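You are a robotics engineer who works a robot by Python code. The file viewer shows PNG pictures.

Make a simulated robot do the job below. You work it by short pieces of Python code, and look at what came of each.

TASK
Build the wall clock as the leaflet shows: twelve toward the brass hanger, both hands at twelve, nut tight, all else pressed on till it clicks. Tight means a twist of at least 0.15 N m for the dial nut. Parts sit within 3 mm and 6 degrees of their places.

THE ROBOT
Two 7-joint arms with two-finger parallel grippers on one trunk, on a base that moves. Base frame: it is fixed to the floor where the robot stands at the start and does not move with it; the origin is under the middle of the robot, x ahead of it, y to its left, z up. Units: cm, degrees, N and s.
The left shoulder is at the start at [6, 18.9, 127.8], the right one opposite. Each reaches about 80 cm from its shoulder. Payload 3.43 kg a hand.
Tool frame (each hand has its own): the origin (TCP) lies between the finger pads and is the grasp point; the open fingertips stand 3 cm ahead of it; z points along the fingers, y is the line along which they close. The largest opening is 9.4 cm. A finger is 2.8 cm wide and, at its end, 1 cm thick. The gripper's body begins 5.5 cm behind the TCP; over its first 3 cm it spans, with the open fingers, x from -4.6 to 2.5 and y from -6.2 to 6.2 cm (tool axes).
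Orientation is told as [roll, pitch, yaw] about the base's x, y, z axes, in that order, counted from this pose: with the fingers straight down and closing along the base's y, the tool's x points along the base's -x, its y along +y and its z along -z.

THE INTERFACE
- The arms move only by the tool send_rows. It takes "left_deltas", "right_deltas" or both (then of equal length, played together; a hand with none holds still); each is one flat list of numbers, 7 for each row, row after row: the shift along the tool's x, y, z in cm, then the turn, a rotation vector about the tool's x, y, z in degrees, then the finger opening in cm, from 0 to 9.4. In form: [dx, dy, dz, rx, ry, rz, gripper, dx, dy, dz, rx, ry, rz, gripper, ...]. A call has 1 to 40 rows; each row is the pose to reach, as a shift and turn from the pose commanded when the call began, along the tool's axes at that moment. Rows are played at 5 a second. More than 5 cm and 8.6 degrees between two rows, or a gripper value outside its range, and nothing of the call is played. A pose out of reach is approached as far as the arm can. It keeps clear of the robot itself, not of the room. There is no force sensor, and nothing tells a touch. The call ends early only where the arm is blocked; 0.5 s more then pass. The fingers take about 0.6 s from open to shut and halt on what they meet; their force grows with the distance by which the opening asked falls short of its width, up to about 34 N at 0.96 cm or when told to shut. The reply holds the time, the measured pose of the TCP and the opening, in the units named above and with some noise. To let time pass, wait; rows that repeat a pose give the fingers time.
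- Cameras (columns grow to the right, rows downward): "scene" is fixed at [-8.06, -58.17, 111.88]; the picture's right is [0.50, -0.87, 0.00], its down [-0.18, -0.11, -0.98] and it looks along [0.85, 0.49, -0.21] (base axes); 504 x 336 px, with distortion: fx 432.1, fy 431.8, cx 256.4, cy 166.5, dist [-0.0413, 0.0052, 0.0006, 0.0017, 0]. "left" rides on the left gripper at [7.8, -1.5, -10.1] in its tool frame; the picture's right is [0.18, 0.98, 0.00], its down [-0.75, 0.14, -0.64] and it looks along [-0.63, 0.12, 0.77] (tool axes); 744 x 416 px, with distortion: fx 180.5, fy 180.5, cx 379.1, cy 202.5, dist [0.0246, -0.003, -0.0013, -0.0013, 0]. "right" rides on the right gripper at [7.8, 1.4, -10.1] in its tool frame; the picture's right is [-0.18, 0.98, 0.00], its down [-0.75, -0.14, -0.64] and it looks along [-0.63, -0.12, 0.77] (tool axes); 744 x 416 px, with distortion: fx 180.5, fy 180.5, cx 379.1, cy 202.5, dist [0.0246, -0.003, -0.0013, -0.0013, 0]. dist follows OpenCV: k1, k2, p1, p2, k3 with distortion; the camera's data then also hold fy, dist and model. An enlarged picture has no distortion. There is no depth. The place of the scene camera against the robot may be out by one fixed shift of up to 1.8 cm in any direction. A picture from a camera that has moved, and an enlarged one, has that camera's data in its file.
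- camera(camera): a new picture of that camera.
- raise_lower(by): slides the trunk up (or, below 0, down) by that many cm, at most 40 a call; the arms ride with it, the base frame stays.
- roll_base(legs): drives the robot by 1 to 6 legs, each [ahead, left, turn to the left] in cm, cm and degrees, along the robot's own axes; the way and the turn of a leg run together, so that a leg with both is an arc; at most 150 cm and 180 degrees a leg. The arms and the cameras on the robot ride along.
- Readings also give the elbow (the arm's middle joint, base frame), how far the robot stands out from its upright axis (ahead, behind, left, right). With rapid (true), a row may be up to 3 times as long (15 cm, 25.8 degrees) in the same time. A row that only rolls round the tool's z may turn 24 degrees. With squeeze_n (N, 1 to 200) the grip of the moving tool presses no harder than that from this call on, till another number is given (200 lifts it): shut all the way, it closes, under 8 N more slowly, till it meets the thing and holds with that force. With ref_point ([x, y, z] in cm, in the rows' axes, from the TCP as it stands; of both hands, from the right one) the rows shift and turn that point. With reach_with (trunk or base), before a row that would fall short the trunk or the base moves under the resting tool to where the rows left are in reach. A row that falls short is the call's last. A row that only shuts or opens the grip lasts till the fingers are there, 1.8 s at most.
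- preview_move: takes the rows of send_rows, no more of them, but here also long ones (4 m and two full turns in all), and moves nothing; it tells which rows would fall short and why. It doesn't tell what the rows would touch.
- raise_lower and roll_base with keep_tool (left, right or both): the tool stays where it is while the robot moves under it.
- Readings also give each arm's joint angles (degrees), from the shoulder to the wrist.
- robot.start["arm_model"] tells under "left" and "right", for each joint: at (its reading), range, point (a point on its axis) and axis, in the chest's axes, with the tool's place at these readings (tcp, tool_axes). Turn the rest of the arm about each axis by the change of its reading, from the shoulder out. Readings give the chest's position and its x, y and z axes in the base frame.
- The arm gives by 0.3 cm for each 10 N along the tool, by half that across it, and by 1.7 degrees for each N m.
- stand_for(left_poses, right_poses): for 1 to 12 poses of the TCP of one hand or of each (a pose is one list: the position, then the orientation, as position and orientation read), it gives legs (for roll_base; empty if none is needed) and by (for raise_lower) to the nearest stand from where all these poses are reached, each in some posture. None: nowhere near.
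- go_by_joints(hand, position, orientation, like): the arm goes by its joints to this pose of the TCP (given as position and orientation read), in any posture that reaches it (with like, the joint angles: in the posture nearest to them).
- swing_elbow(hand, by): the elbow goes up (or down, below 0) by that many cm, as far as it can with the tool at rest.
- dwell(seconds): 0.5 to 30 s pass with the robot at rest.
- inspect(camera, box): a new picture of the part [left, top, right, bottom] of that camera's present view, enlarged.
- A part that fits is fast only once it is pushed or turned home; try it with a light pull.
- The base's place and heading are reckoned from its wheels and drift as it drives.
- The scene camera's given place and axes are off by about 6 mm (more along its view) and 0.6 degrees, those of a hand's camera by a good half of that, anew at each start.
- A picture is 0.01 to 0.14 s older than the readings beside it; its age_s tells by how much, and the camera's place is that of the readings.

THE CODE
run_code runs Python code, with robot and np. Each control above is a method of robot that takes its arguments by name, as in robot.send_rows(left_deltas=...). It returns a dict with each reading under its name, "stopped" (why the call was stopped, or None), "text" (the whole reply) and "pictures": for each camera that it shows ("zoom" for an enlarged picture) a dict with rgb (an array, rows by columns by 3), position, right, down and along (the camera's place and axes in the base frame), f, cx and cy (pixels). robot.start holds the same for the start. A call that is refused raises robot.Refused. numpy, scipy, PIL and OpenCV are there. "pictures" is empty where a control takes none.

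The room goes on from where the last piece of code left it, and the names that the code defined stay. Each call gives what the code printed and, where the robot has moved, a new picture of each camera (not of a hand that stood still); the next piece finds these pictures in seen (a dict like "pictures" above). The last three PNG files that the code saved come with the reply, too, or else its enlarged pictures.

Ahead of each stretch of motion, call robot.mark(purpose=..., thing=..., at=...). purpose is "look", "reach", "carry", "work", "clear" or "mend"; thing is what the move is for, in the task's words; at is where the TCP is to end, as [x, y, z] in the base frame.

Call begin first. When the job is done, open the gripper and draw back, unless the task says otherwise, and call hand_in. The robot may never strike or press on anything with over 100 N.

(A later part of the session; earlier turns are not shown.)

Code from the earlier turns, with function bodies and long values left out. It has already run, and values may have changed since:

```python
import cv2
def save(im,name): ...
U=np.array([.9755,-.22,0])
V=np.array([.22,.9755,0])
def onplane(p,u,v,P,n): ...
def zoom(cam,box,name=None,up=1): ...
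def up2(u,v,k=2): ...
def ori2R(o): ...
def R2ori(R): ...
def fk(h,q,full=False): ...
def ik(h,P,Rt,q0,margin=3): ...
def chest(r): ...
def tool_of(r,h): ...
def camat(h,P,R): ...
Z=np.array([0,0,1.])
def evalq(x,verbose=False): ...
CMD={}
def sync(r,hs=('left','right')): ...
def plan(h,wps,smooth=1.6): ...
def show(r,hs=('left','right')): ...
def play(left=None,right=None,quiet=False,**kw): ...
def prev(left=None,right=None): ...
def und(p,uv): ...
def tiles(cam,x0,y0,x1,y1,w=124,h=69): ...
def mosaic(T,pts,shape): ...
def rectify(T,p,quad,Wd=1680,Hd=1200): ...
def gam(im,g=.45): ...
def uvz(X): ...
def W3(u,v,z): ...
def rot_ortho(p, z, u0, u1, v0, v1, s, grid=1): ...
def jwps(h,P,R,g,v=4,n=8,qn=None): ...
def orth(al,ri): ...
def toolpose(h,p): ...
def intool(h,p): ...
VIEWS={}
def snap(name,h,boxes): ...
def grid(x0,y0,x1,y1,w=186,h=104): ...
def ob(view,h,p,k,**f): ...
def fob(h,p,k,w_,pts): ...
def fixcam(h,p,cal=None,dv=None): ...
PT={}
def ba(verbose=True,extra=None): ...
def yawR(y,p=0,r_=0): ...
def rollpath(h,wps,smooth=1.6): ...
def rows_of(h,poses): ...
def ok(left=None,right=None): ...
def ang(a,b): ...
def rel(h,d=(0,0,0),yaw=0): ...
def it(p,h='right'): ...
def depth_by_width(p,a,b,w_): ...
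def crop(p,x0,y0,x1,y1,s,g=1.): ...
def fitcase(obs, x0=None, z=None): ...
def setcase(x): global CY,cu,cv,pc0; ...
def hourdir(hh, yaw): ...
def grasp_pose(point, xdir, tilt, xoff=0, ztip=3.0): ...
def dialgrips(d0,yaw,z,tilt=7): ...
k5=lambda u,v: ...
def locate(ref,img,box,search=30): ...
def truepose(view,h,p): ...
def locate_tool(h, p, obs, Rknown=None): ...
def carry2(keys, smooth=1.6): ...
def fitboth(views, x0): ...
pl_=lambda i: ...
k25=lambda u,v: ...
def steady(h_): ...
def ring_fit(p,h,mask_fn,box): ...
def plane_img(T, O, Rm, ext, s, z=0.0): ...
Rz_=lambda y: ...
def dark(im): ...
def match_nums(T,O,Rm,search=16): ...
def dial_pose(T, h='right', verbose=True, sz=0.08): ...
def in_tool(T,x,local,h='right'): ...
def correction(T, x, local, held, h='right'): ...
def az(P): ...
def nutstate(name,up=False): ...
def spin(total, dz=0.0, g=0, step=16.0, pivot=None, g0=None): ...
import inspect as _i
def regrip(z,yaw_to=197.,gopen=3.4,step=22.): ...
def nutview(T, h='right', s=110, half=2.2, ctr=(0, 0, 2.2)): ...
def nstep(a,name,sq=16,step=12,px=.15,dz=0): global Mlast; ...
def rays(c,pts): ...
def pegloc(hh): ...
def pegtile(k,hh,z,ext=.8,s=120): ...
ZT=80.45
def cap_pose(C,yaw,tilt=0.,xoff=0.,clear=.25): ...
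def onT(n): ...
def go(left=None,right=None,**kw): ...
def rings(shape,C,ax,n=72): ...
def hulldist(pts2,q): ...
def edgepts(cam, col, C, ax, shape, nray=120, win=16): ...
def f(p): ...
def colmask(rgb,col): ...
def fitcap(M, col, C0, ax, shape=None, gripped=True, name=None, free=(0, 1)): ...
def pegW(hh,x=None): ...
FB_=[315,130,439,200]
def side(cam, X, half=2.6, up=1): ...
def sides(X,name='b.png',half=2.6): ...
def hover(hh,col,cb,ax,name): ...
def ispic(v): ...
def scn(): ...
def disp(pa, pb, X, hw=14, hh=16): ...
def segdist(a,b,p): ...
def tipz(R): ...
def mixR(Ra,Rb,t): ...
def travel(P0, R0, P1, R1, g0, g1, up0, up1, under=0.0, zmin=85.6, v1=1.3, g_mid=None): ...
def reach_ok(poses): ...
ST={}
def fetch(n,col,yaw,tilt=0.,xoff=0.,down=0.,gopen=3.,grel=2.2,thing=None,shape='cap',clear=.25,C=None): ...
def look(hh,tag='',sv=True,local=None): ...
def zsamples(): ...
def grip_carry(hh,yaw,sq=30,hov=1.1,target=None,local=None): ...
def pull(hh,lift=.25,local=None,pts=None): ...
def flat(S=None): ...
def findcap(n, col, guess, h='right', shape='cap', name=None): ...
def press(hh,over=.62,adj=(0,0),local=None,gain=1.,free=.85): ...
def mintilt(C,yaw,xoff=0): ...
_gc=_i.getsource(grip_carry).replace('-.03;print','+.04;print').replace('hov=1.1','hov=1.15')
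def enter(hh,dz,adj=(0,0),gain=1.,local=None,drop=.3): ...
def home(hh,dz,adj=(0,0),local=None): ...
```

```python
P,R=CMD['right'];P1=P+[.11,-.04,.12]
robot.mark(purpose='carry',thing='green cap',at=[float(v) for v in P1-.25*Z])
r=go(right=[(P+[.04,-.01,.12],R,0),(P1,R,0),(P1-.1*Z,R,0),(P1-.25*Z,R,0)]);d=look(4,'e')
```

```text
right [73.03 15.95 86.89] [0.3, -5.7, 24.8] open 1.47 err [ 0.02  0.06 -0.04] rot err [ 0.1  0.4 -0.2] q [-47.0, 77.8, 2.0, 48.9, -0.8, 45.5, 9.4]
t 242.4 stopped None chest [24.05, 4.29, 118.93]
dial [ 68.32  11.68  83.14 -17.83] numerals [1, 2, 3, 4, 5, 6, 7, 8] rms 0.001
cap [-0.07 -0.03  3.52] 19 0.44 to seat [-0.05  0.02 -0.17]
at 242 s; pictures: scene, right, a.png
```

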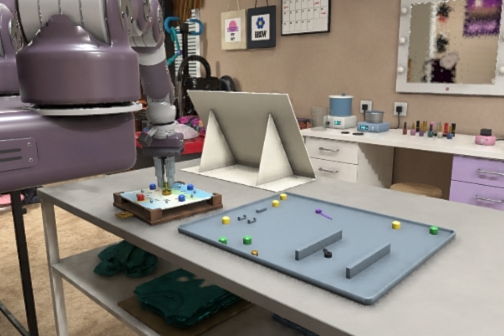

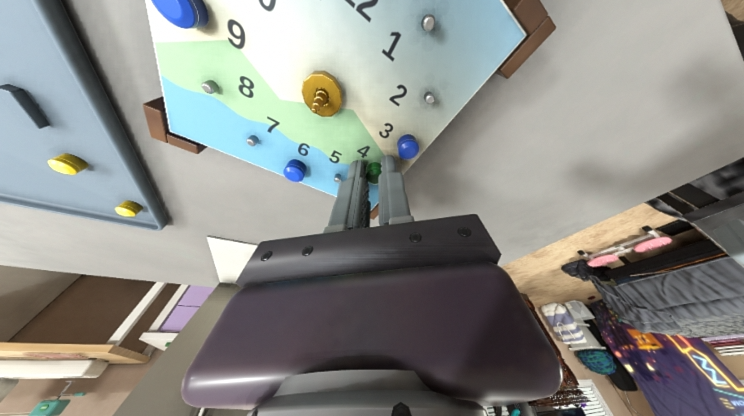

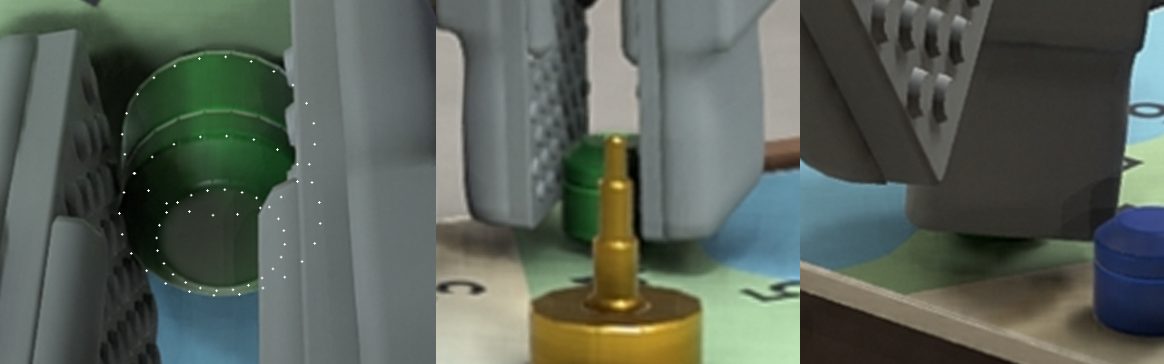

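```python
d=home(4,.8,adj=(-.02,.01))
def ptsfor(hh): 
    return {**{f'p{k}':pegW(k)+.5*Z for k in [(hh+j-1)%12+1 for j in(-2,-1,1,2)]}}
pull(4,lift=.25)
```

```text
right [73.11 16.   86.76] [0.2, -6.0, 24.8] open 1.47 err [0.12 0.1  0.63] rot err [ 0.2  0.1 -0.2] q [-47.0, 78.3, 1.9, 48.5, -1.0, 45.2, 9.6]
t 243.5 stopped None chest [23.92, 4.26, 118.8]
dial [ 68.3   11.5   83.15 -17.81] numerals [1, 2, 3, 4, 5, 6, 7, 8] rms 0.001
cap [-0.05 -0.05  3.52] 29 1.27 to seat [-0.08  0.    0.01]
right [72.92 16.   86.95] [0.1, -5.8, 24.8] open 1.54 err [-0.07  0.1   0.01] rot err [ 0.   0.2 -0.2] q [-47.1, 77.2, 2.4, 49.6, -1.1, 44.9, 9.7]
t 244.9 stopped None chest [23.96, 4.29, 118.93]
rise {'p2': [0.19, 0.97], 'p3': [0.21, 0.97], 'p5': [0.23, 0.98], 'p6': [0.19, 0.97], 'nut': [0.13, 0.98]}
dial [ 68.34  11.48  83.38 -17.87] numerals [1, 2, 3, 4, 5, 6, 7, 8] rms 0.014
cap [-0.21 -0.07  3.53] 30 1.72 to seat [-0.15 -0.01  0.04]
at 245 s; pictures: scene, a.png
```

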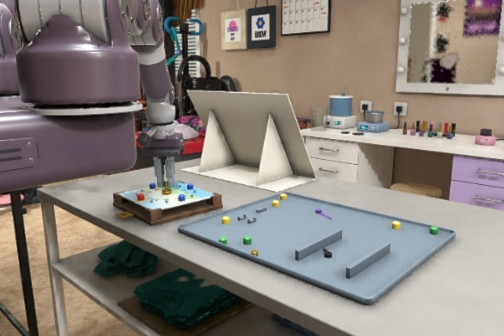

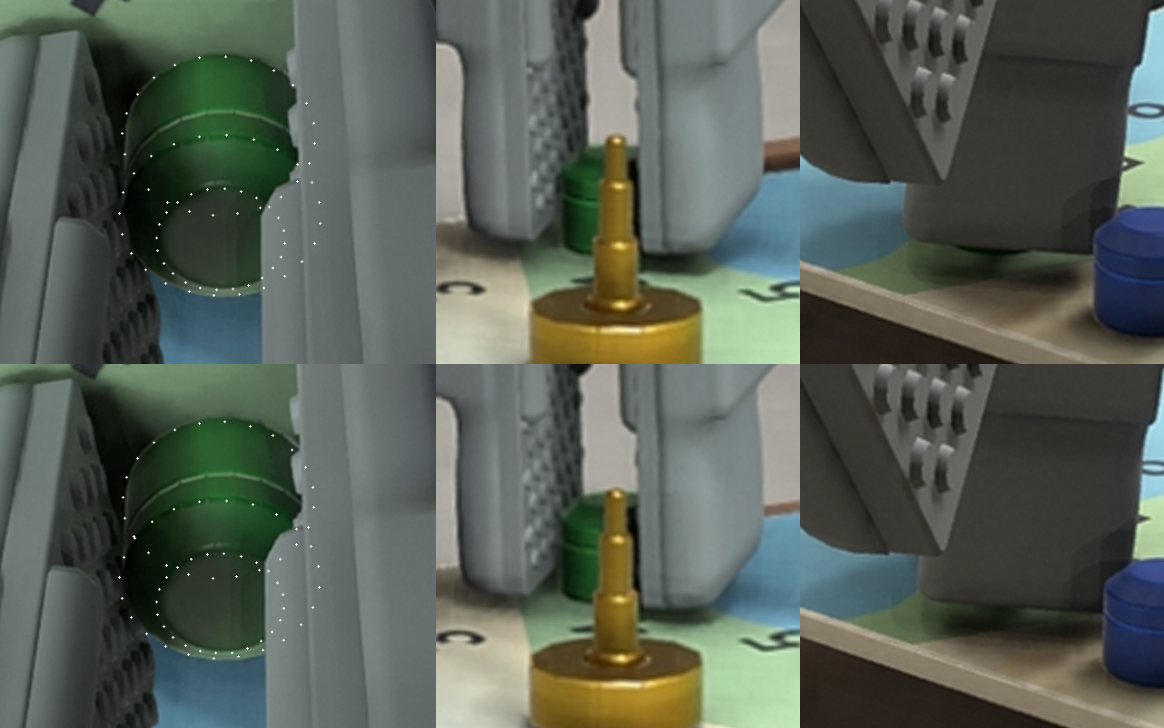

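```python
Rt=np.array([U,V,Z]).T if len(U)==3 else np.array([[*U,0],[*V,0],[0,0,1]]).T
def topv(T,X,ext=5,s=45,z=0,h='right'):
    im=plane_img([fixcam(h,t) for t in T],np.r_[X[:2],ZT],Rt,ext,s,z).copy();n=im.shape[0]
    for k in range(0,n,s): im[k,::4]=255;im[::4,k]=255
    return im
T60=VIEWS['r60']['T']
sc=zoom('scene',[392,200,476,256])
save(np.vstack([np.hstack([topv(T60[:1],PT['g4']),topv(T60[2:3],PT['g1']),topv(T60[2:3],W3(56.8,-9.4,81))]),np.hstack([topv([sc],PT['g4'],h='scene'),topv(T60[2:3],PT['g1'],z=.8),topv(T60[2:3],W3(56.8,-9.4,81),z=1.1)])]),'a.png')
```

```text
at 245 s; pictures: a.png
```

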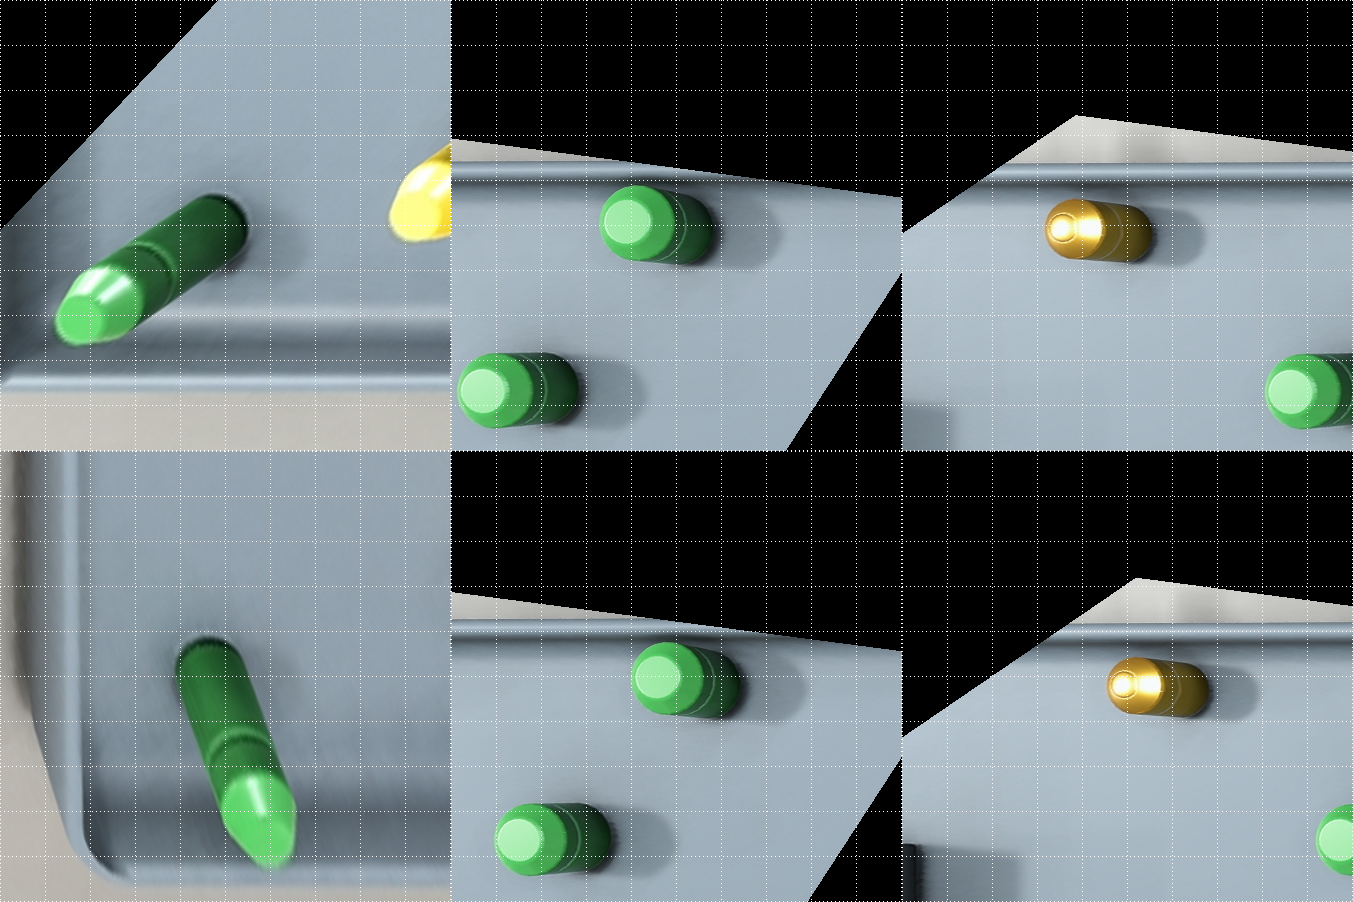

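```python
setcase([68.3,11.6,-17.85])
PT['g4'][:2]=[80.82,-47.55]
print(mintilt(onT('g4'),-18,.3))
fetch('g4','green',-18,18,xoff=.4,down=.3,clear=.27,gopen=3.1);flat()
if abs(ST['cb']-ST['c0'])[:2].max()<.45:
    findcap('y4','yellow',PT['y4'])
    d=grip_carry(8,12)
```

```text
18
right [ 80.48 -47.3   83.85] [0.0, -17.8, -17.8] open 3.08 err [ 0.18  0.08 -0.12] rot err [0.1 0.2 0.2] q [18.0, 99.0, -9.5, 27.3, 5.8, 45.8, -16.9]
t 251.4 stopped None chest [24.01, 3.99, 118.47]
cap off the grasp point [-0.02 -0.01  0.01] 100 1.0
dial since the press {'p1': [-0.09, -0.01, 0.94], 'p4': [-0.12, 0.01, 0.67], 'p7': [-0.12, 0.04, 0.98], 'p10': [-0.02, 0.01, 0.97], 'nut': [-0.11, 0.01, 0.95]}
y4 right [ 80.07 -40.24  80.45] moved [ 0.1  -0.17] 120 0.48
open 1.48 z [-0.12 -0.26  0.14 -0.14] -0.07
right [69.4   4.73 87.6 ] [0.2, -17.9, 12.1] open 1.47 err [ 0.05 -0.07 -0.21] rot err [0.2 0.1 0.2] q [-39.9, 44.7, 32.0, 77.5, -27.2, 9.4, 40.9]
t 257.4 stopped None chest [23.86, 4.24, 118.44]
dial [ 68.26  11.73  83.19 -17.11] numerals [2, 3, 4, 5, 6, 7, 8, 9, 10, 11, 12] rms 0.004
cap [0.66 0.   3.42] 32 0.9 to seat [-0.02  0.21 -0.89]
at 257 s; pictures: scene, right, a.png
```

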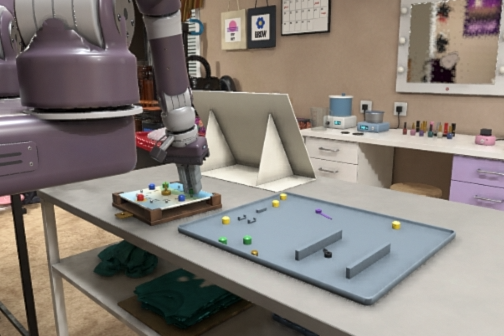

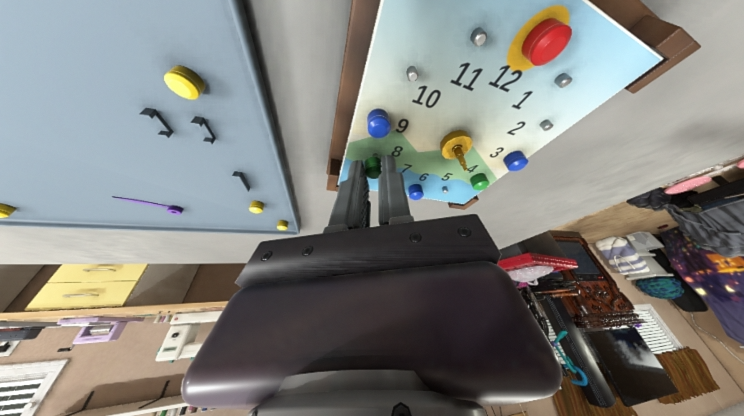

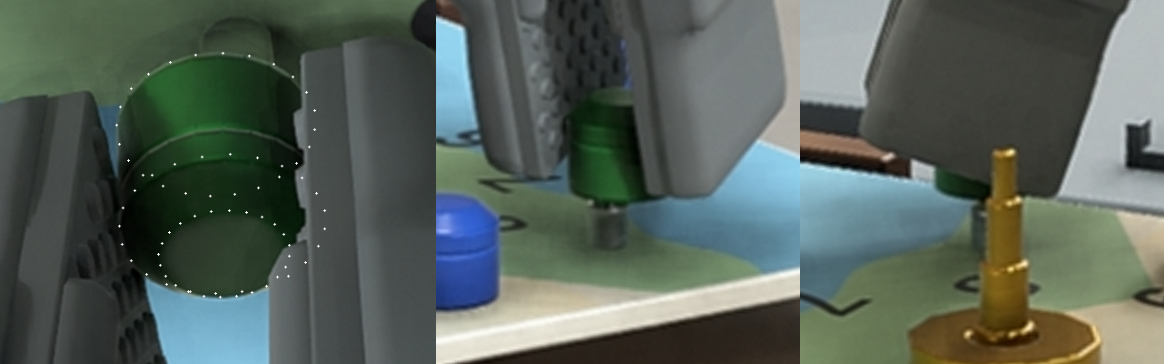

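```python
d=enter(8,.5,drop=0.,adj=(0,.0))
```

```text
right [69.43  4.99 87.37] [0.2, -17.9, 12.0] open 1.47 err [ 0.09 -0.01  0.06] rot err [0.2 0.1 0.1] q [-40.3, 45.1, 32.6, 76.5, -27.9, 9.4, 41.9]
t 258.6 stopped None chest [23.85, 4.23, 118.44]
dial [ 68.17  11.78  83.23 -17.14] numerals [2, 3, 4, 5, 6, 7, 9, 10, 11, 12] rms 0.002
cap [ 0.68 -0.02  3.41] 23 0.46 to seat [ 0.08 -0.01 -0.55]
at 259 s; pictures: scene, right, a.png
```

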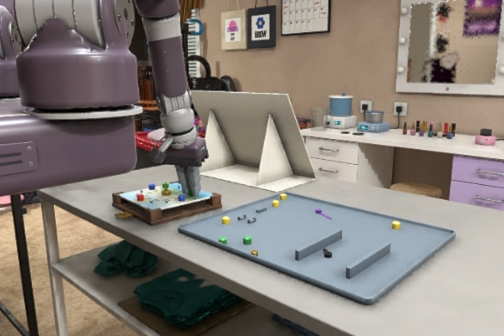

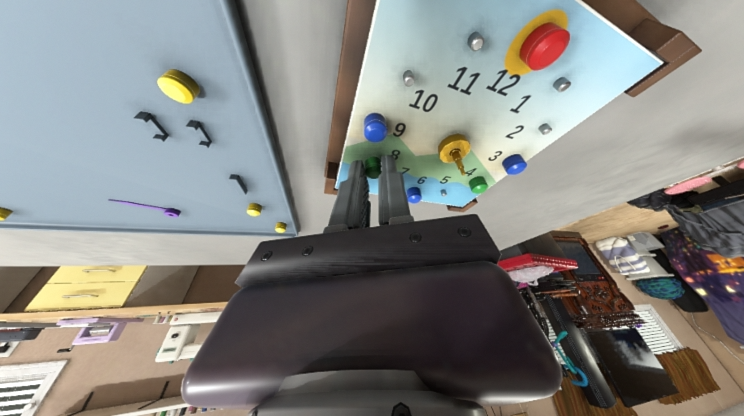

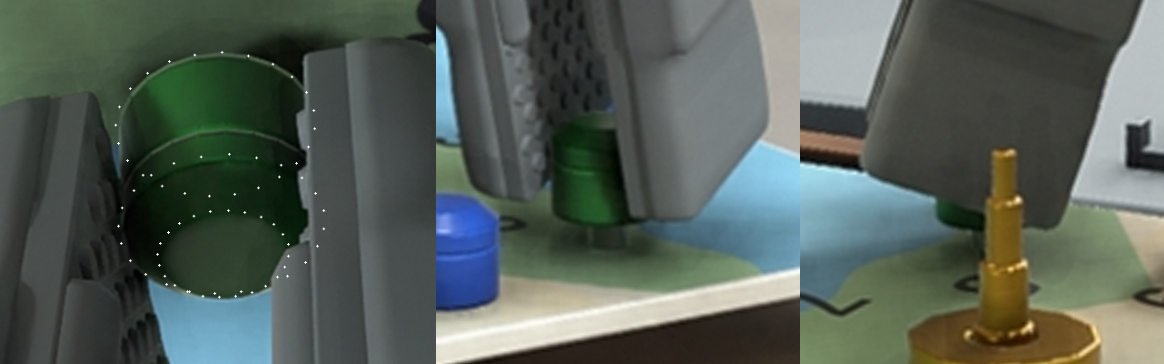

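```python
def settle(hh,dz,sq=30,local=None):
    P,R=CMD['right'];Pe=P-dz*Z
    robot.mark(purpose='carry',thing=ST['thing'],at=[float(v) for v in Pe])
    go(right=[(P-dz*t*Z,R,0) for t in(.25,.65,1)],squeeze_n=1.5,quiet=True)
    play(right=[(Pe,R,0)],squeeze_n=sq)
    return look(hh,'s',local=local)
d=settle(8,.3)
```

```text
right [69.31  5.02 87.05] [0.1, -17.6, 12.1] open 1.49 err [-0.03  0.02  0.04] rot err [0.  0.4 0.1] q [-40.3, 45.6, 32.2, 76.4, -27.5, 9.6, 41.5]
t 260.1 stopped None chest [23.85, 4.24, 118.44]
dial [ 68.14  11.78  83.21 -17.04] numerals [2, 3, 4, 5, 6, 7, 9, 10, 11, 12] rms 0.002
cap [ 0.68 -0.02  3.41] 22 0.31 to seat [ 0.1   0.   -0.32]
at 260 s; pictures: scene, a.png
```

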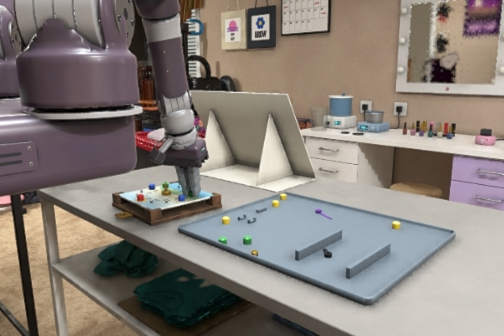

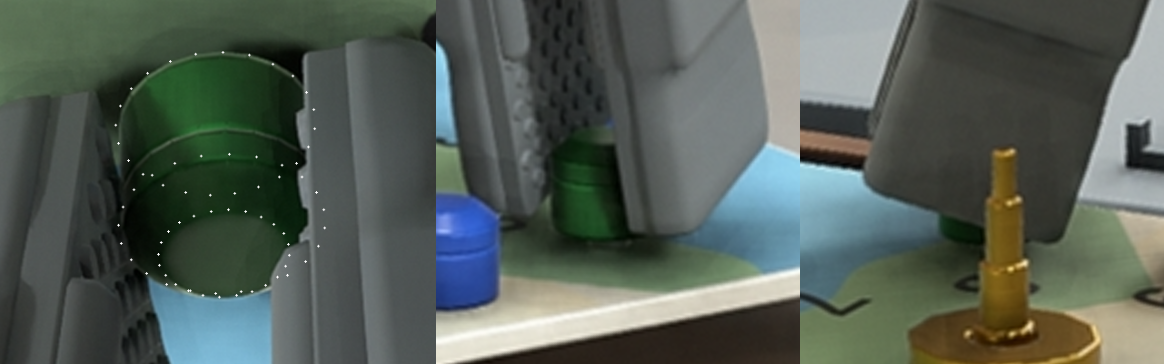

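```python
d=home(8,.92)
```

```text
right [69.36  5.08 86.69] [-0.1, -17.9, 11.9] open 1.49 err [0.02 0.08 0.6 ] rot err [-0.1  0.1 -0.1] q [-40.4, 46.1, 32.8, 75.2, -28.5, 9.8, 42.6]
t 261.4 stopped None chest [23.81, 4.03, 118.46]
dial [ 68.22  11.72  83.32 -17.06] numerals [2, 3, 4, 5, 6, 7, 9, 10, 11, 12] rms 0.007
cap [ 0.67 -0.03  3.42] 27 0.59 to seat [ 0.07  0.03 -0.08]
at 261 s; pictures: scene, a.png
```

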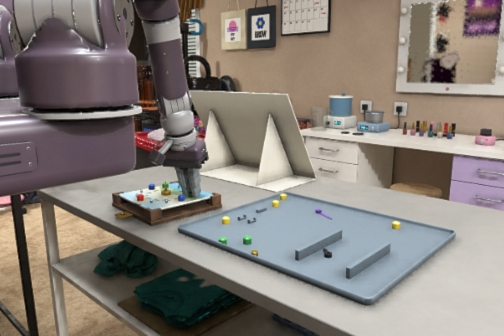

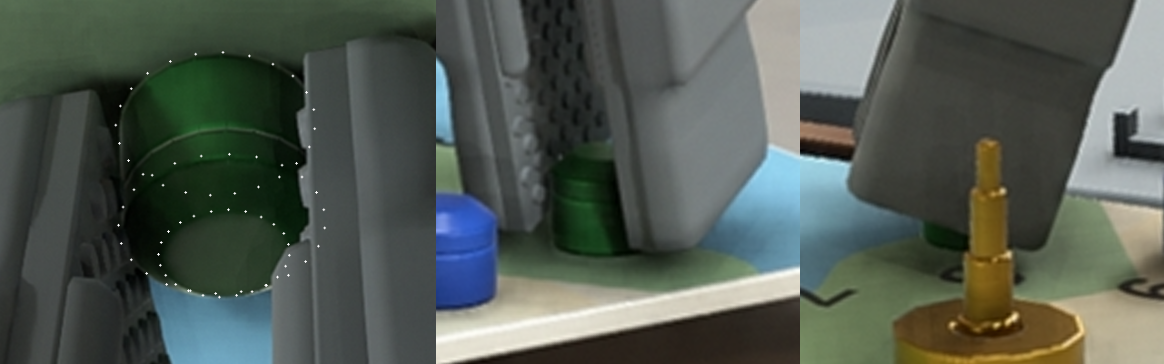

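```python
pull(8,lift=.25)
```

```text
right [69.44  4.93 87.18] [0.0, -18.0, 11.8] open 1.57 err [ 0.1  -0.07  0.16] rot err [-0.  -0.  -0.2] q [-40.3, 45.3, 33.0, 75.9, -28.4, 9.6, 42.5]
t 262.7 stopped None chest [23.99, 4.13, 118.51]
rise {'p6': [0.32, 0.87], 'p7': [0.27, 1.0], 'p9': [0.37, 0.98], 'p10': [0.29, 0.89], 'nut': [0.22, 0.98]}
dial [ 68.36  11.79  83.26 -16.65] numerals [2, 3, 4, 5, 6, 7, 9, 10, 11, 12] rms 0.046
cap [ 0.62 -0.04  3.43] 28 0.06 to seat [ 0.14  0.09 -0.32]
at 263 s; pictures: scene, a.png
```

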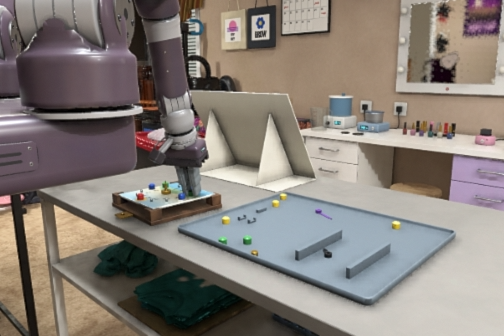

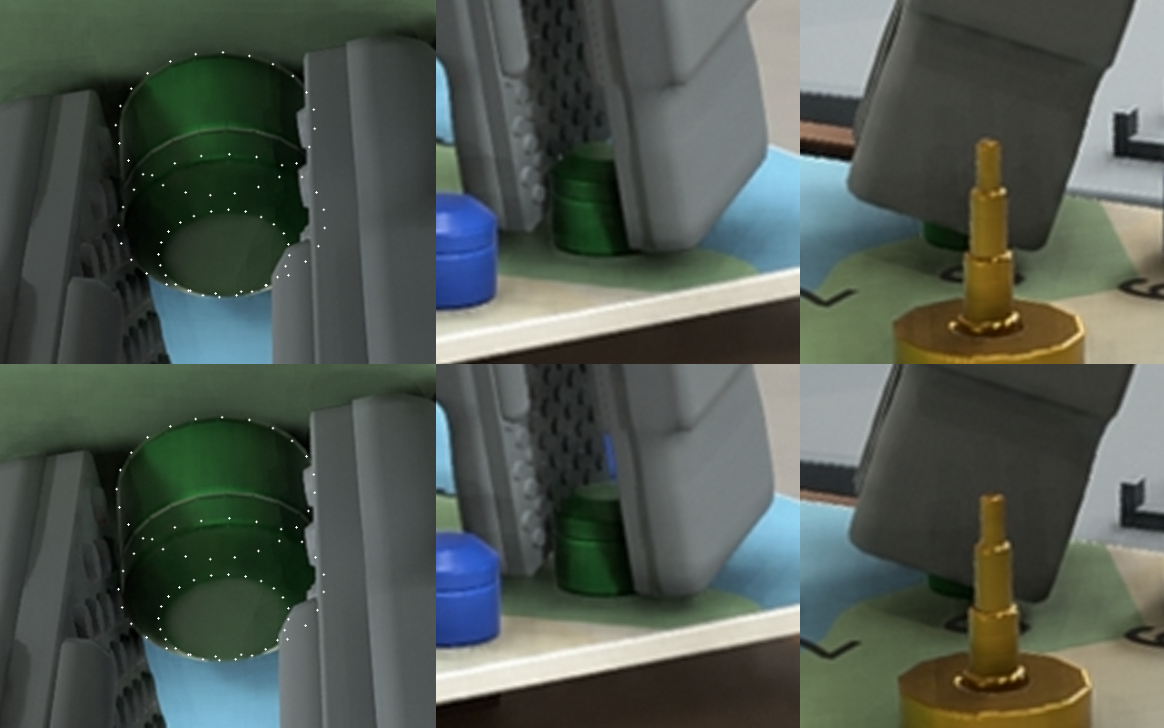

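```python
setcase([68.22,11.72,-17.1])
PT['g2'][:2]=[57.93,-17.63]
fetch('g2','green',0,0,xoff=0,down=.42,clear=.25,gopen=3.0,grel=2.1);flat()
if abs(ST['cb']-ST['c0'])[:2].max()<.45:
    G1=findcap('g1','green',PT['g1']);TB=snap('r70','right',grid(180,0,560,130,124,69))
    d=grip_carry(2,12)
```

```text
right [ 58.11 -17.54  83.85] [0.0, 0.3, -0.1] open 2.98 err [0.18 0.09 0.15] rot err [ 0.   0.3 -0.1] q [-9.9, 46.9, 25.0, 104.8, 1.3, 3.6, -4.5]
t 266.1 stopped None chest [23.97, 4.13, 118.55]
cap off the grasp point [ 0.14 -0.05  0.  ] 113 0.52
dial since the press {'p1': [-0.05, 0.01, 0.98], 'p4': [-0.05, 0.0, 0.96], 'p7': [0.17, -0.44, 0.72], 'p10': [-0.06, 0.0, 0.93], 'nut': [-0.07, 0.0, 0.9]}
g1 right [ 55.17 -13.86  80.45] moved [0.07 0.08] 107 0.49
open 1.51 z [ 0.15 -0.05  0.18  0.01] 0.07
right [66.96 18.18 87.55] [0.2, 0.3, 11.9] open 1.51 err [ 0.08 -0.15 -0.12] rot err [ 0.1  0.3 -0.1] q [-52.5, 72.5, 2.9, 57.2, 0.3, 47.5, 27.0]
t 270.4 stopped None chest [23.86, 4.36, 118.55]
dial [ 68.16  11.83  83.12 -17.23] numerals [1, 5, 6, 7, 8, 9, 10, 11, 12] rms 0.002
cap [ 0.11 -0.02  3.32] 27 0.42 to seat [-0.01  0.02 -1.08]
at 270 s; pictures: scene, right, a.png
```

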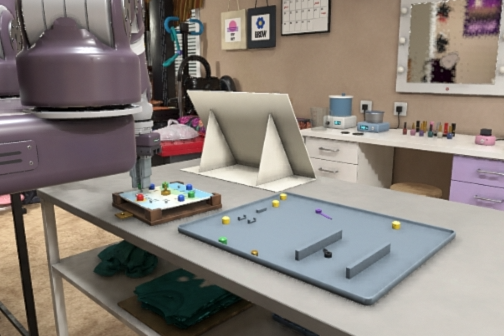

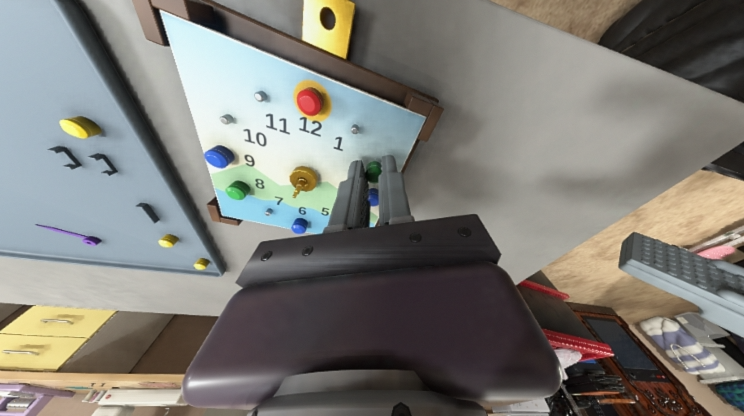

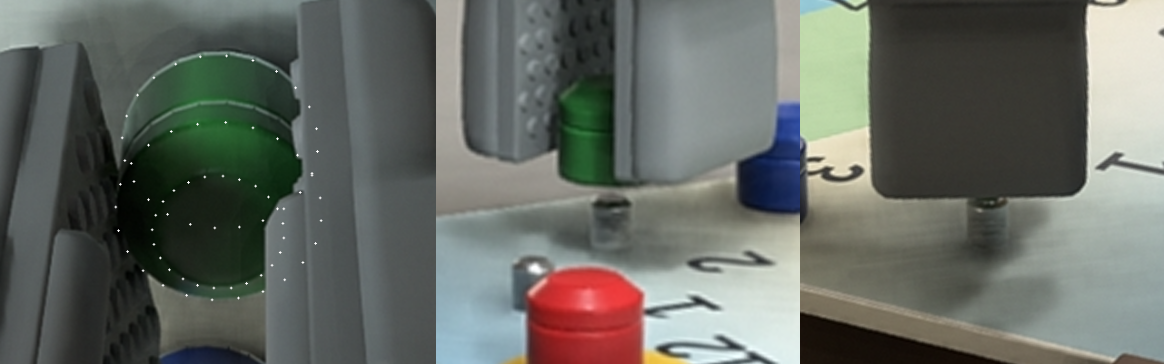

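```python
def place(hh,gain=.8,local=None):
    d=enter(hh,-ST['d'][2]-.28,gain=gain,drop=float(np.clip(-ST['d'][2]-.9,0,.3)),local=local)
    if d[2]<-.5 or np.linalg.norm(d[:2])>.13: print('not entered');return
    d=home(hh,-d[2]+.62,local=local)
    if abs(d[2])<.14 and ST['err']<.95: pull(hh,lift=.22,local=local)
place(2)
```

```text
right [66.81 18.35 86.94] [0.2, 0.3, 11.9] open 1.51 err [-0.07  0.    0.07] rot err [ 0.1  0.3 -0.1] q [-52.5, 73.8, 2.8, 56.1, 0.3, 47.4, 27.0]
t 271.5 stopped None chest [23.85, 4.36, 118.55]
dial [ 68.08  11.7   83.15 -17.29] numerals [1, 5, 6, 7, 8, 9, 10, 11, 12] rms 0.002
cap [ 0.12 -0.04  3.32] 23 0.65 to seat [-0.05 -0.03 -0.36]
right [66.88 18.46 86.62] [0.2, 0.2, 11.9] open 1.51 err [0.   0.11 0.73] rot err [ 0.2  0.2 -0.1] q [-52.5, 74.5, 2.8, 55.4, 0.2, 47.3, 27.1]
t 272.5 stopped None chest [23.73, 4.16, 118.58]
dial [ 68.13  11.71  83.22 -17.2 ] numerals [1, 5, 6, 7, 8, 9, 10, 11, 12] rms 0.001
cap [ 0.12 -0.02  3.32] 25 0.45 to seat [-0.02 -0.02 -0.03]
right [66.91 18.37 86.77] [0.1, 0.3, 11.9] open 1.58 err [ 0.03  0.02 -0.04] rot err [ 0.   0.3 -0.1] q [-52.5, 73.5, 3.1, 56.4, 0.2, 47.1, 27.1]
t 273.9 stopped None chest [23.96, 4.19, 118.61]
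rise {'p12': [0.22, 0.98], 'p1': [0.3, 0.93], 'p3': [0.38, 0.99], 'p4': [0.26, 0.87], 'nut': [0.2, 0.98]}
dial [ 68.18  11.83  83.36 -17.41] numerals [1, 5, 6, 7, 8, 9, 10, 11, 12] rms 0.038
cap [ 0.01 -0.04  3.32] 28 0.5 to seat [-0.05 -0.03 -0.13]
at 274 s; pictures: scene, right, a.png
```

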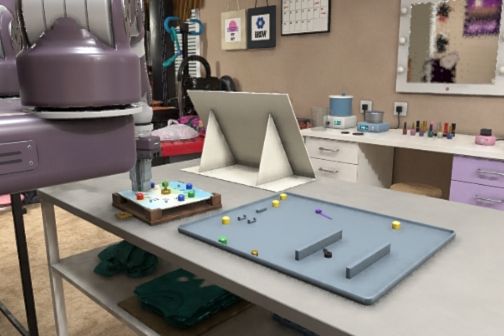

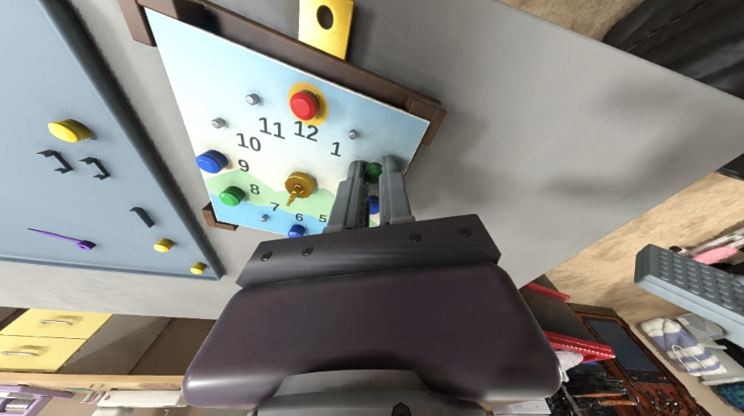

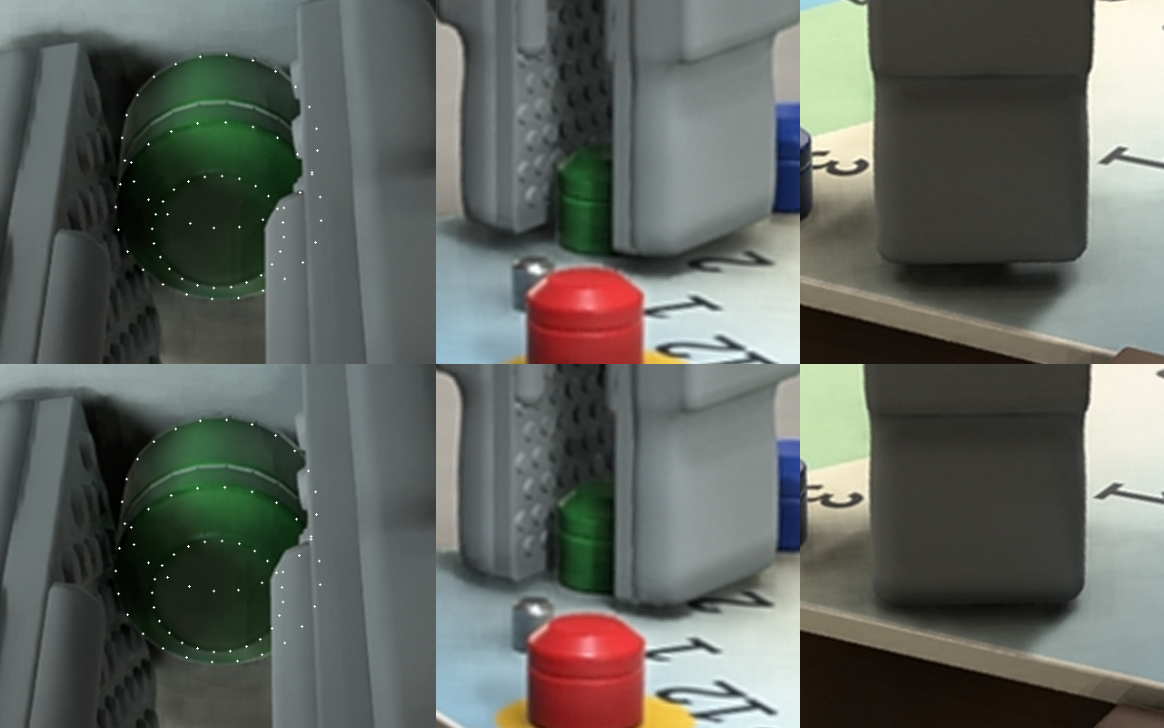

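```python
PT['g1'][:2]=[55.18,-13.87]
Bx=W3(56.9,-9.4,81)
save(np.vstack([np.hstack([topv(TB,PT['g1'],ext=2.5,s=90),topv(TB,PT['g1'],ext=2.5,s=90,z=.75),topv(TB,PT['g1'],ext=2.5,s=90,z=1.33)]),np.hstack([topv(TB,Bx,ext=2.5,s=90),topv(TB,Bx,ext=2.5,s=90,z=.75),topv(TB,Bx,ext=2.5,s=90,z=1.2)])]),'a.png')
print(uvz(TB[0]['position']))
a,_=side('scene',np.r_[Bx[:2],81.],1.5);b,_=side('scene',np.r_[PT['g1'][:2],81.],1.5);save(cv2.resize(np.hstack([a,b]),None,fx=2,fy=2,interpolation=cv2.INTER_CUBIC),'b.png')
```

```text
[52.7  -4.58 93.76]
at 274 s; pictures: a.png, b.png
```

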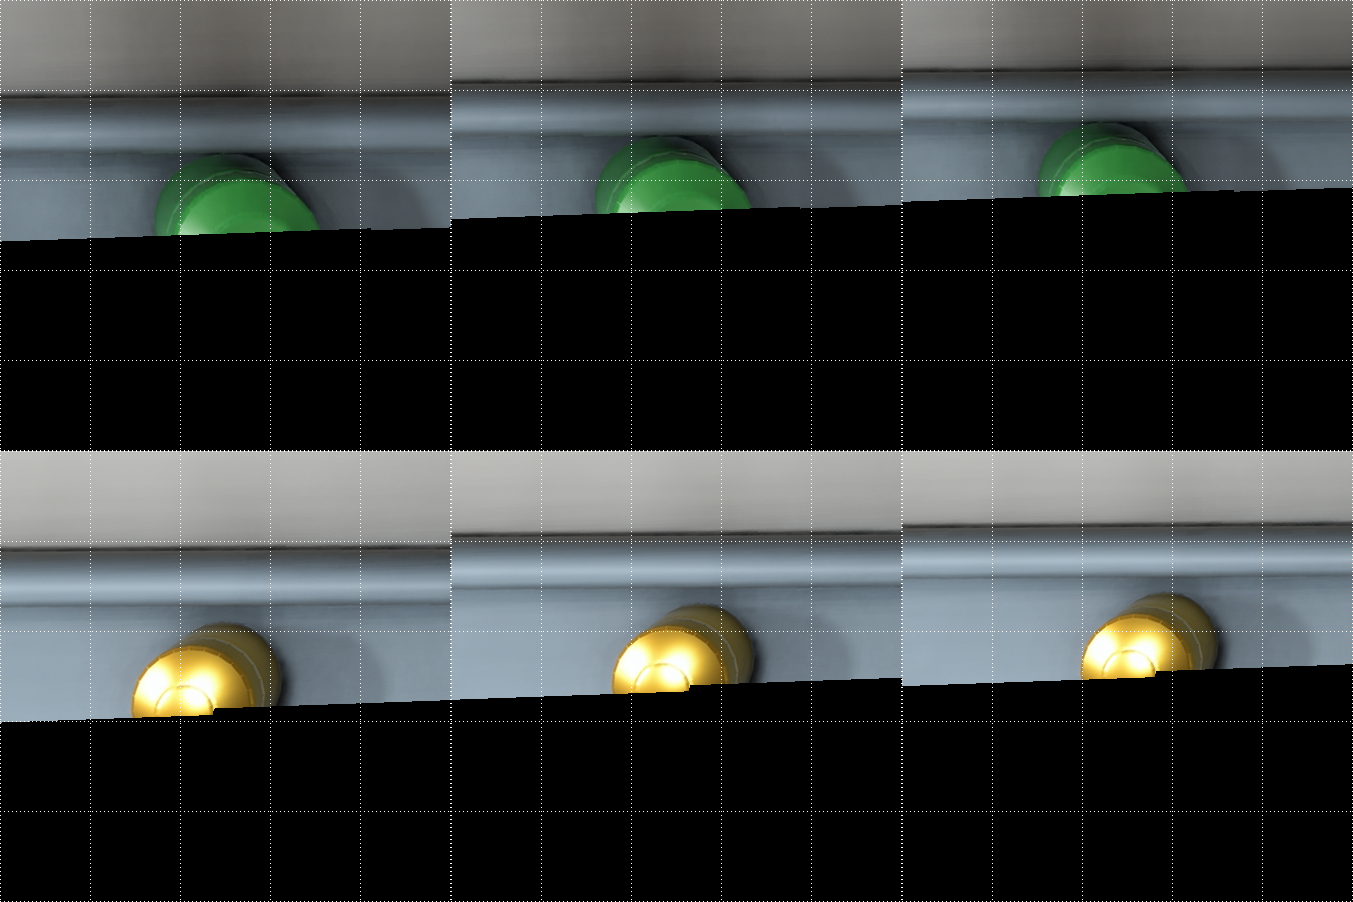

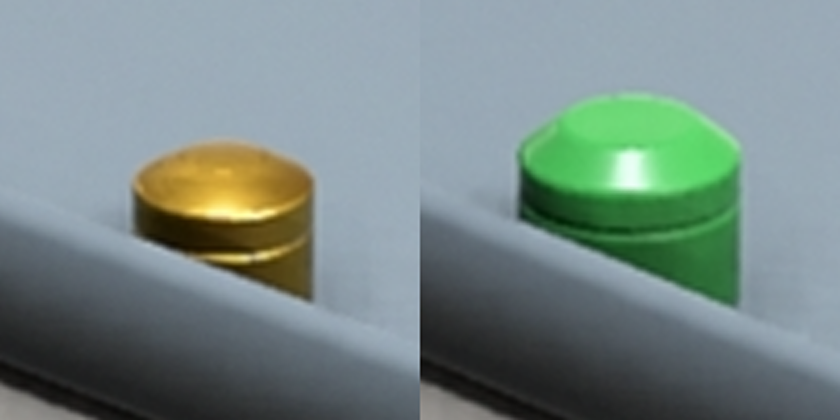

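```python
exec(_i.getsource(fetch).replace("C=None):","C=None,stop=0.):").replace("pre=[(P0,R,0)","Pg=Pg+stop*Z;pre=[(P0,R,0)").replace("grel,gopen,1.9,2.4)","grel,gopen,1.9,2.4-stop)"))
setcase([68.13,11.75,-17.25])
fetch('g1','green',-12.7,0,xoff=.75,down=.36,clear=.27,gopen=3.0,grel=2.1,stop=.9);flat()
```

```text
right [ 55.79 -14.06  84.57] [-0.1, 0.2, -12.6] open 2.98 err [-0.12 -0.03 -0.05] rot err [-0.1  0.2  0.1] q [-16.3, 42.9, 29.0, 107.9, 2.8, 0.4, 12.9]
t 278.4 stopped None chest [23.99, 4.03, 118.95]
cap off the grasp point [-0.07 -0.01  0.  ] 103 0.46
dial since the press {'p1': [0.01, -0.01, 0.79], 'p4': [0.01, -0.01, 0.98], 'p7': [0.01, -0.01, 0.99], 'p10': [0.02, -0.01, 0.97], 'nut': [0.01, -0.01, 0.98]}
at 278 s; pictures: scene, right, a.png
```

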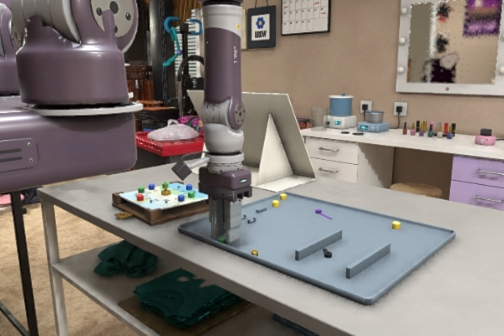

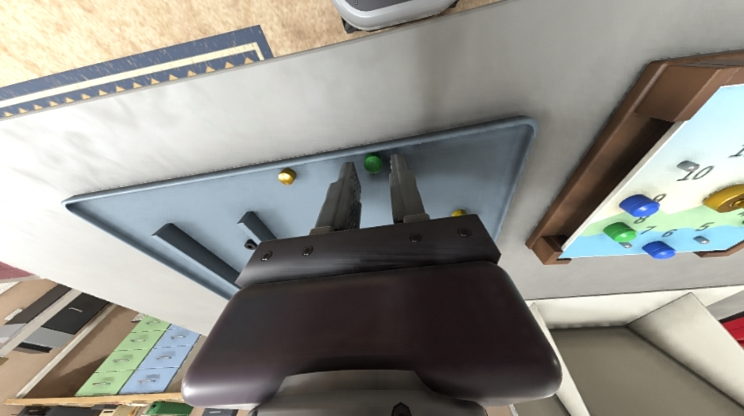

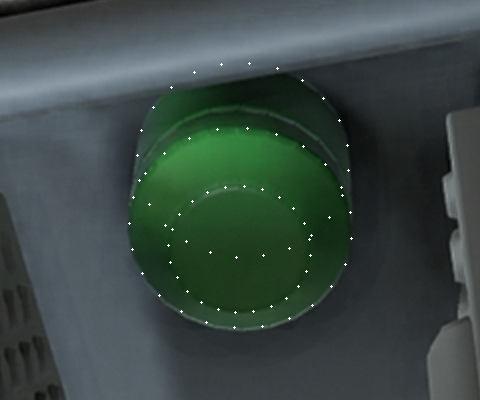

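```python
TB2=snap('r71','right',[[225,140,349,209],[200,210,324,279]])
P,R=CMD['right'];Pg=P-.9*Z+.1*np.r_[U[:2],0]
robot.mark(purpose='reach',thing='green cap',at=[float(v) for v in Pg])
r=go(right=plan('right',[(Pg,None,None,.6)]))
ST['cb']=ST['cb']+[.08,0,-.9]
c,nq,res=fitcap(zoom('right',FB_),'green',ST['cb'],ST['ax'],gripped=False,name='b.png');print(c.round(2));ST['cb']=c
if r['right_position'][2]-Pg[2]<.25: d=grip_carry(10,50)
```

```text
right [ 56.02 -14.08  83.86] [0.0, 0.2, -12.5] open 2.98 err [ 0.01 -0.02  0.14] rot err [0.  0.2 0.2] q [-16.2, 42.0, 33.2, 103.8, 5.3, 1.0, 10.1]
t 279.4 stopped None chest [23.99, 4.03, 118.95]
[ 0.97 -0.05  3.27]
open 1.53 z [0.14 0.13 0.19 0.13] 0.13
right [63.72  7.94 87.75] [0.0, 0.3, 50.2] open 1.53 err [-0.04  0.18  0.  ] rot err [-0.2  0.2  0.2] q [-44.8, 53.7, 16.7, 80.8, -0.2, 29.0, -18.5]
t 283.1 stopped None chest [23.91, 4.25, 118.85]
dial [ 68.13  11.75  83.25 -17.24] numerals [1, 12] rms 0.001
cap [ 0.87 -0.    3.4 ] 40 0.52 to seat [ 0.1  -0.07 -1.06]
at 283 s; pictures: scene, right, b.png, a.png
```

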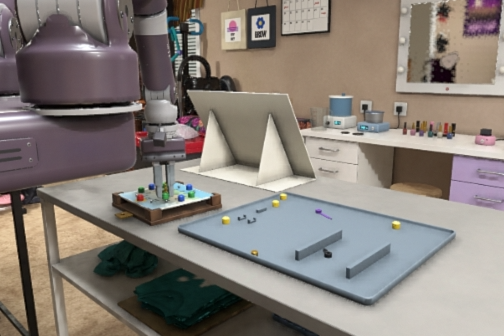

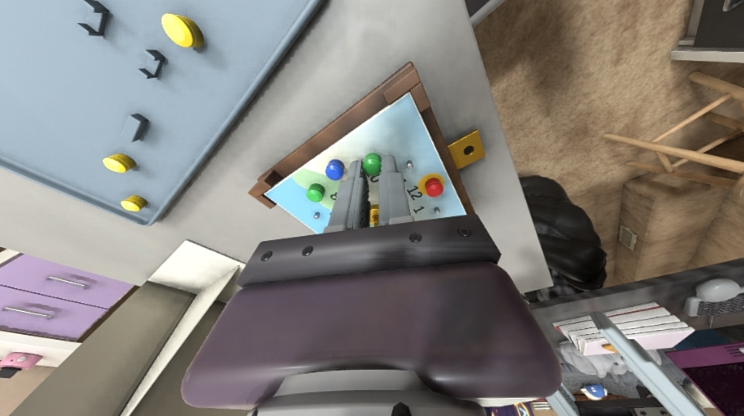

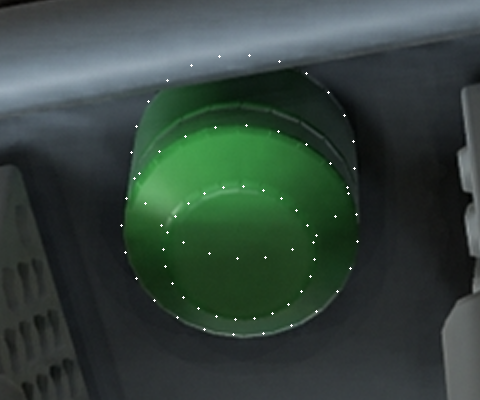

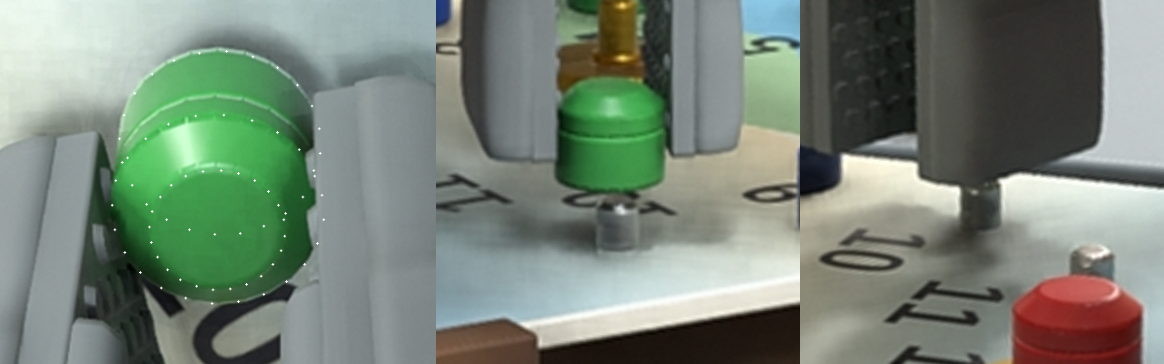

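```python
exec(_i.getsource(place).replace('lift=.22','lift=.18'))
place(10,gain=.7)
```

```text
right [63.89  7.84 87.06] [0.0, 0.3, 50.2] open 1.53 err [0.06 0.13 0.09] rot err [-0.2  0.2  0.2] q [-44.7, 54.9, 16.6, 79.8, -0.2, 28.9, -18.5]
t 284.3 stopped None chest [23.91, 4.24, 118.84]
dial [ 68.1   11.89  83.2  -17.2 ] numerals [1, 12] rms 0.001
cap [ 0.87 -0.01  3.4 ] 39 0.59 to seat [-0.05 -0.04 -0.38]
right [63.83  7.68 86.67] [-0.1, 0.3, 50.1] open 1.53 err [ 0.   -0.03  0.7 ] rot err [-0.3  0.1  0.1] q [-44.6, 55.6, 16.7, 79.3, -0.3, 28.6, -18.5]
t 285.5 stopped None chest [23.72, 4.08, 118.89]
dial [ 68.18  11.76  83.2  -17.17] numerals [1, 12] rms 0.002
cap [ 0.88 -0.01  3.4 ] 40 0.5 to seat [-0.01  0.   -0.04]
right [63.73  7.61 86.85] [0.2, -0.1, 50.0] open 1.56 err [-0.1  -0.1   0.02] rot err [0.2 0.1 0. ] q [-44.4, 54.6, 17.2, 80.4, 0.4, 27.6, -19.2]
t 286.8 stopped None chest [23.98, 4.25, 118.98]
rise {'p8': [0.25, 0.98], 'p9': [0.28, 0.99], 'p11': [0.21, 0.9], 'p12': [0.19, 0.96], 'nut': [0.17, 0.94]}
dial [ 68.19  11.91  83.11 -17.16] numerals [1, 12] rms 0.003
cap [ 0.79 -0.03  3.4 ] 38 0.59 to seat [ 0.01  0.11 -0.2 ]
at 287 s; pictures: scene, right, a.png
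```

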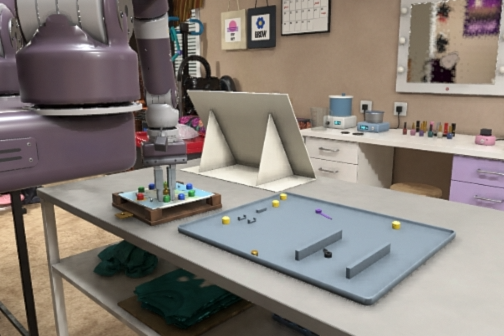

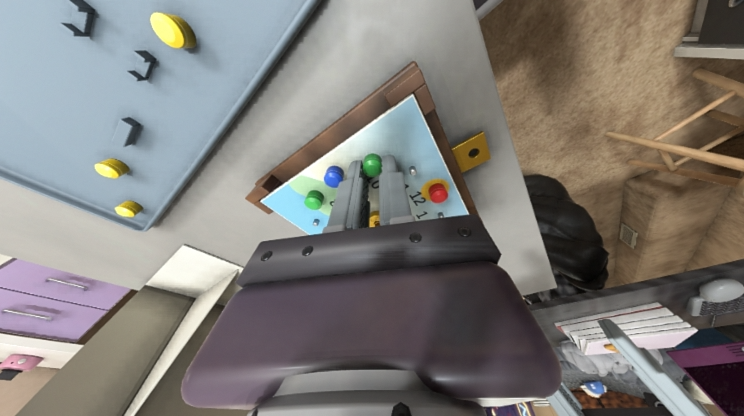

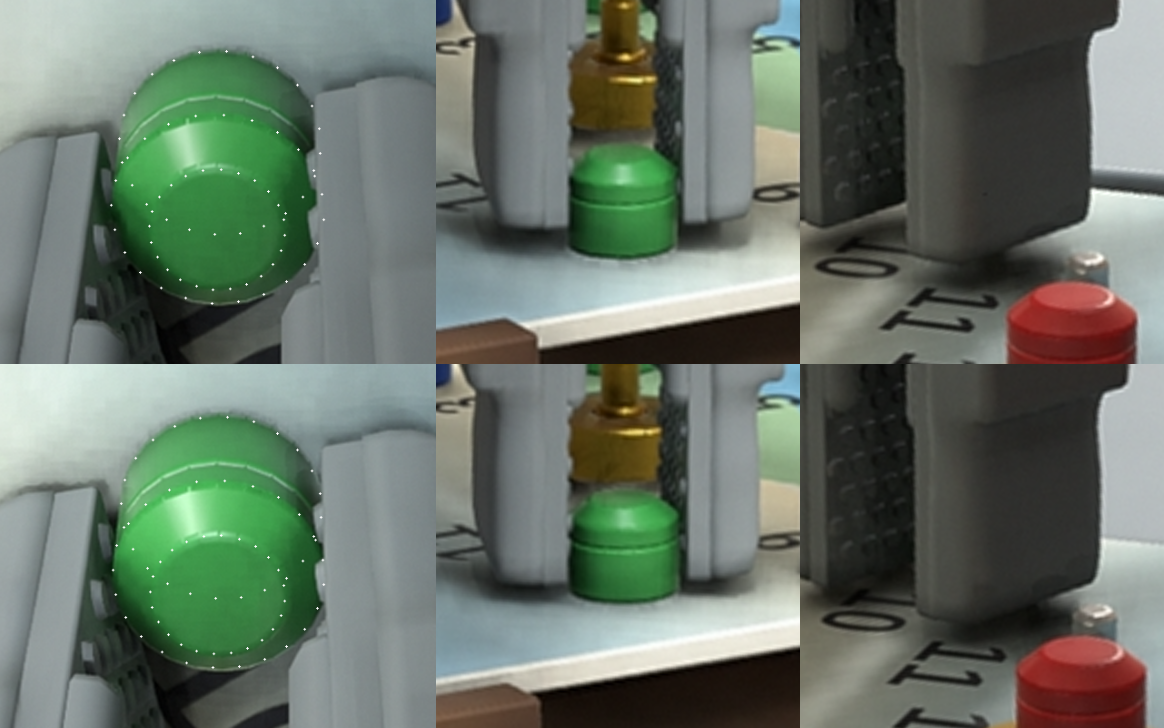

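```python
TY=snap('r72','right',[[70,150,194,219],[70,190,194,259],[120,0,244,69],[160,20,284,89],[60,90,184,159],[60,30,184,99]])
PT['y3'][:2]=[87.45,-10.35];PT['y2'][:2]=[81.3,-11.45]
sc=zoom('scene',[230,175,314,231])
save(np.vstack([np.hstack([topv(TY,PT[k],z=z) for k in('y3','y2','y1')]) for z in(0,.75)]),'a.png');save(sc['rgb'],'b.png');print(uvz(TY[0]['position']))
```

```text
[55.62 15.28 96.76]
at 287 s; pictures: a.png, b.png
```

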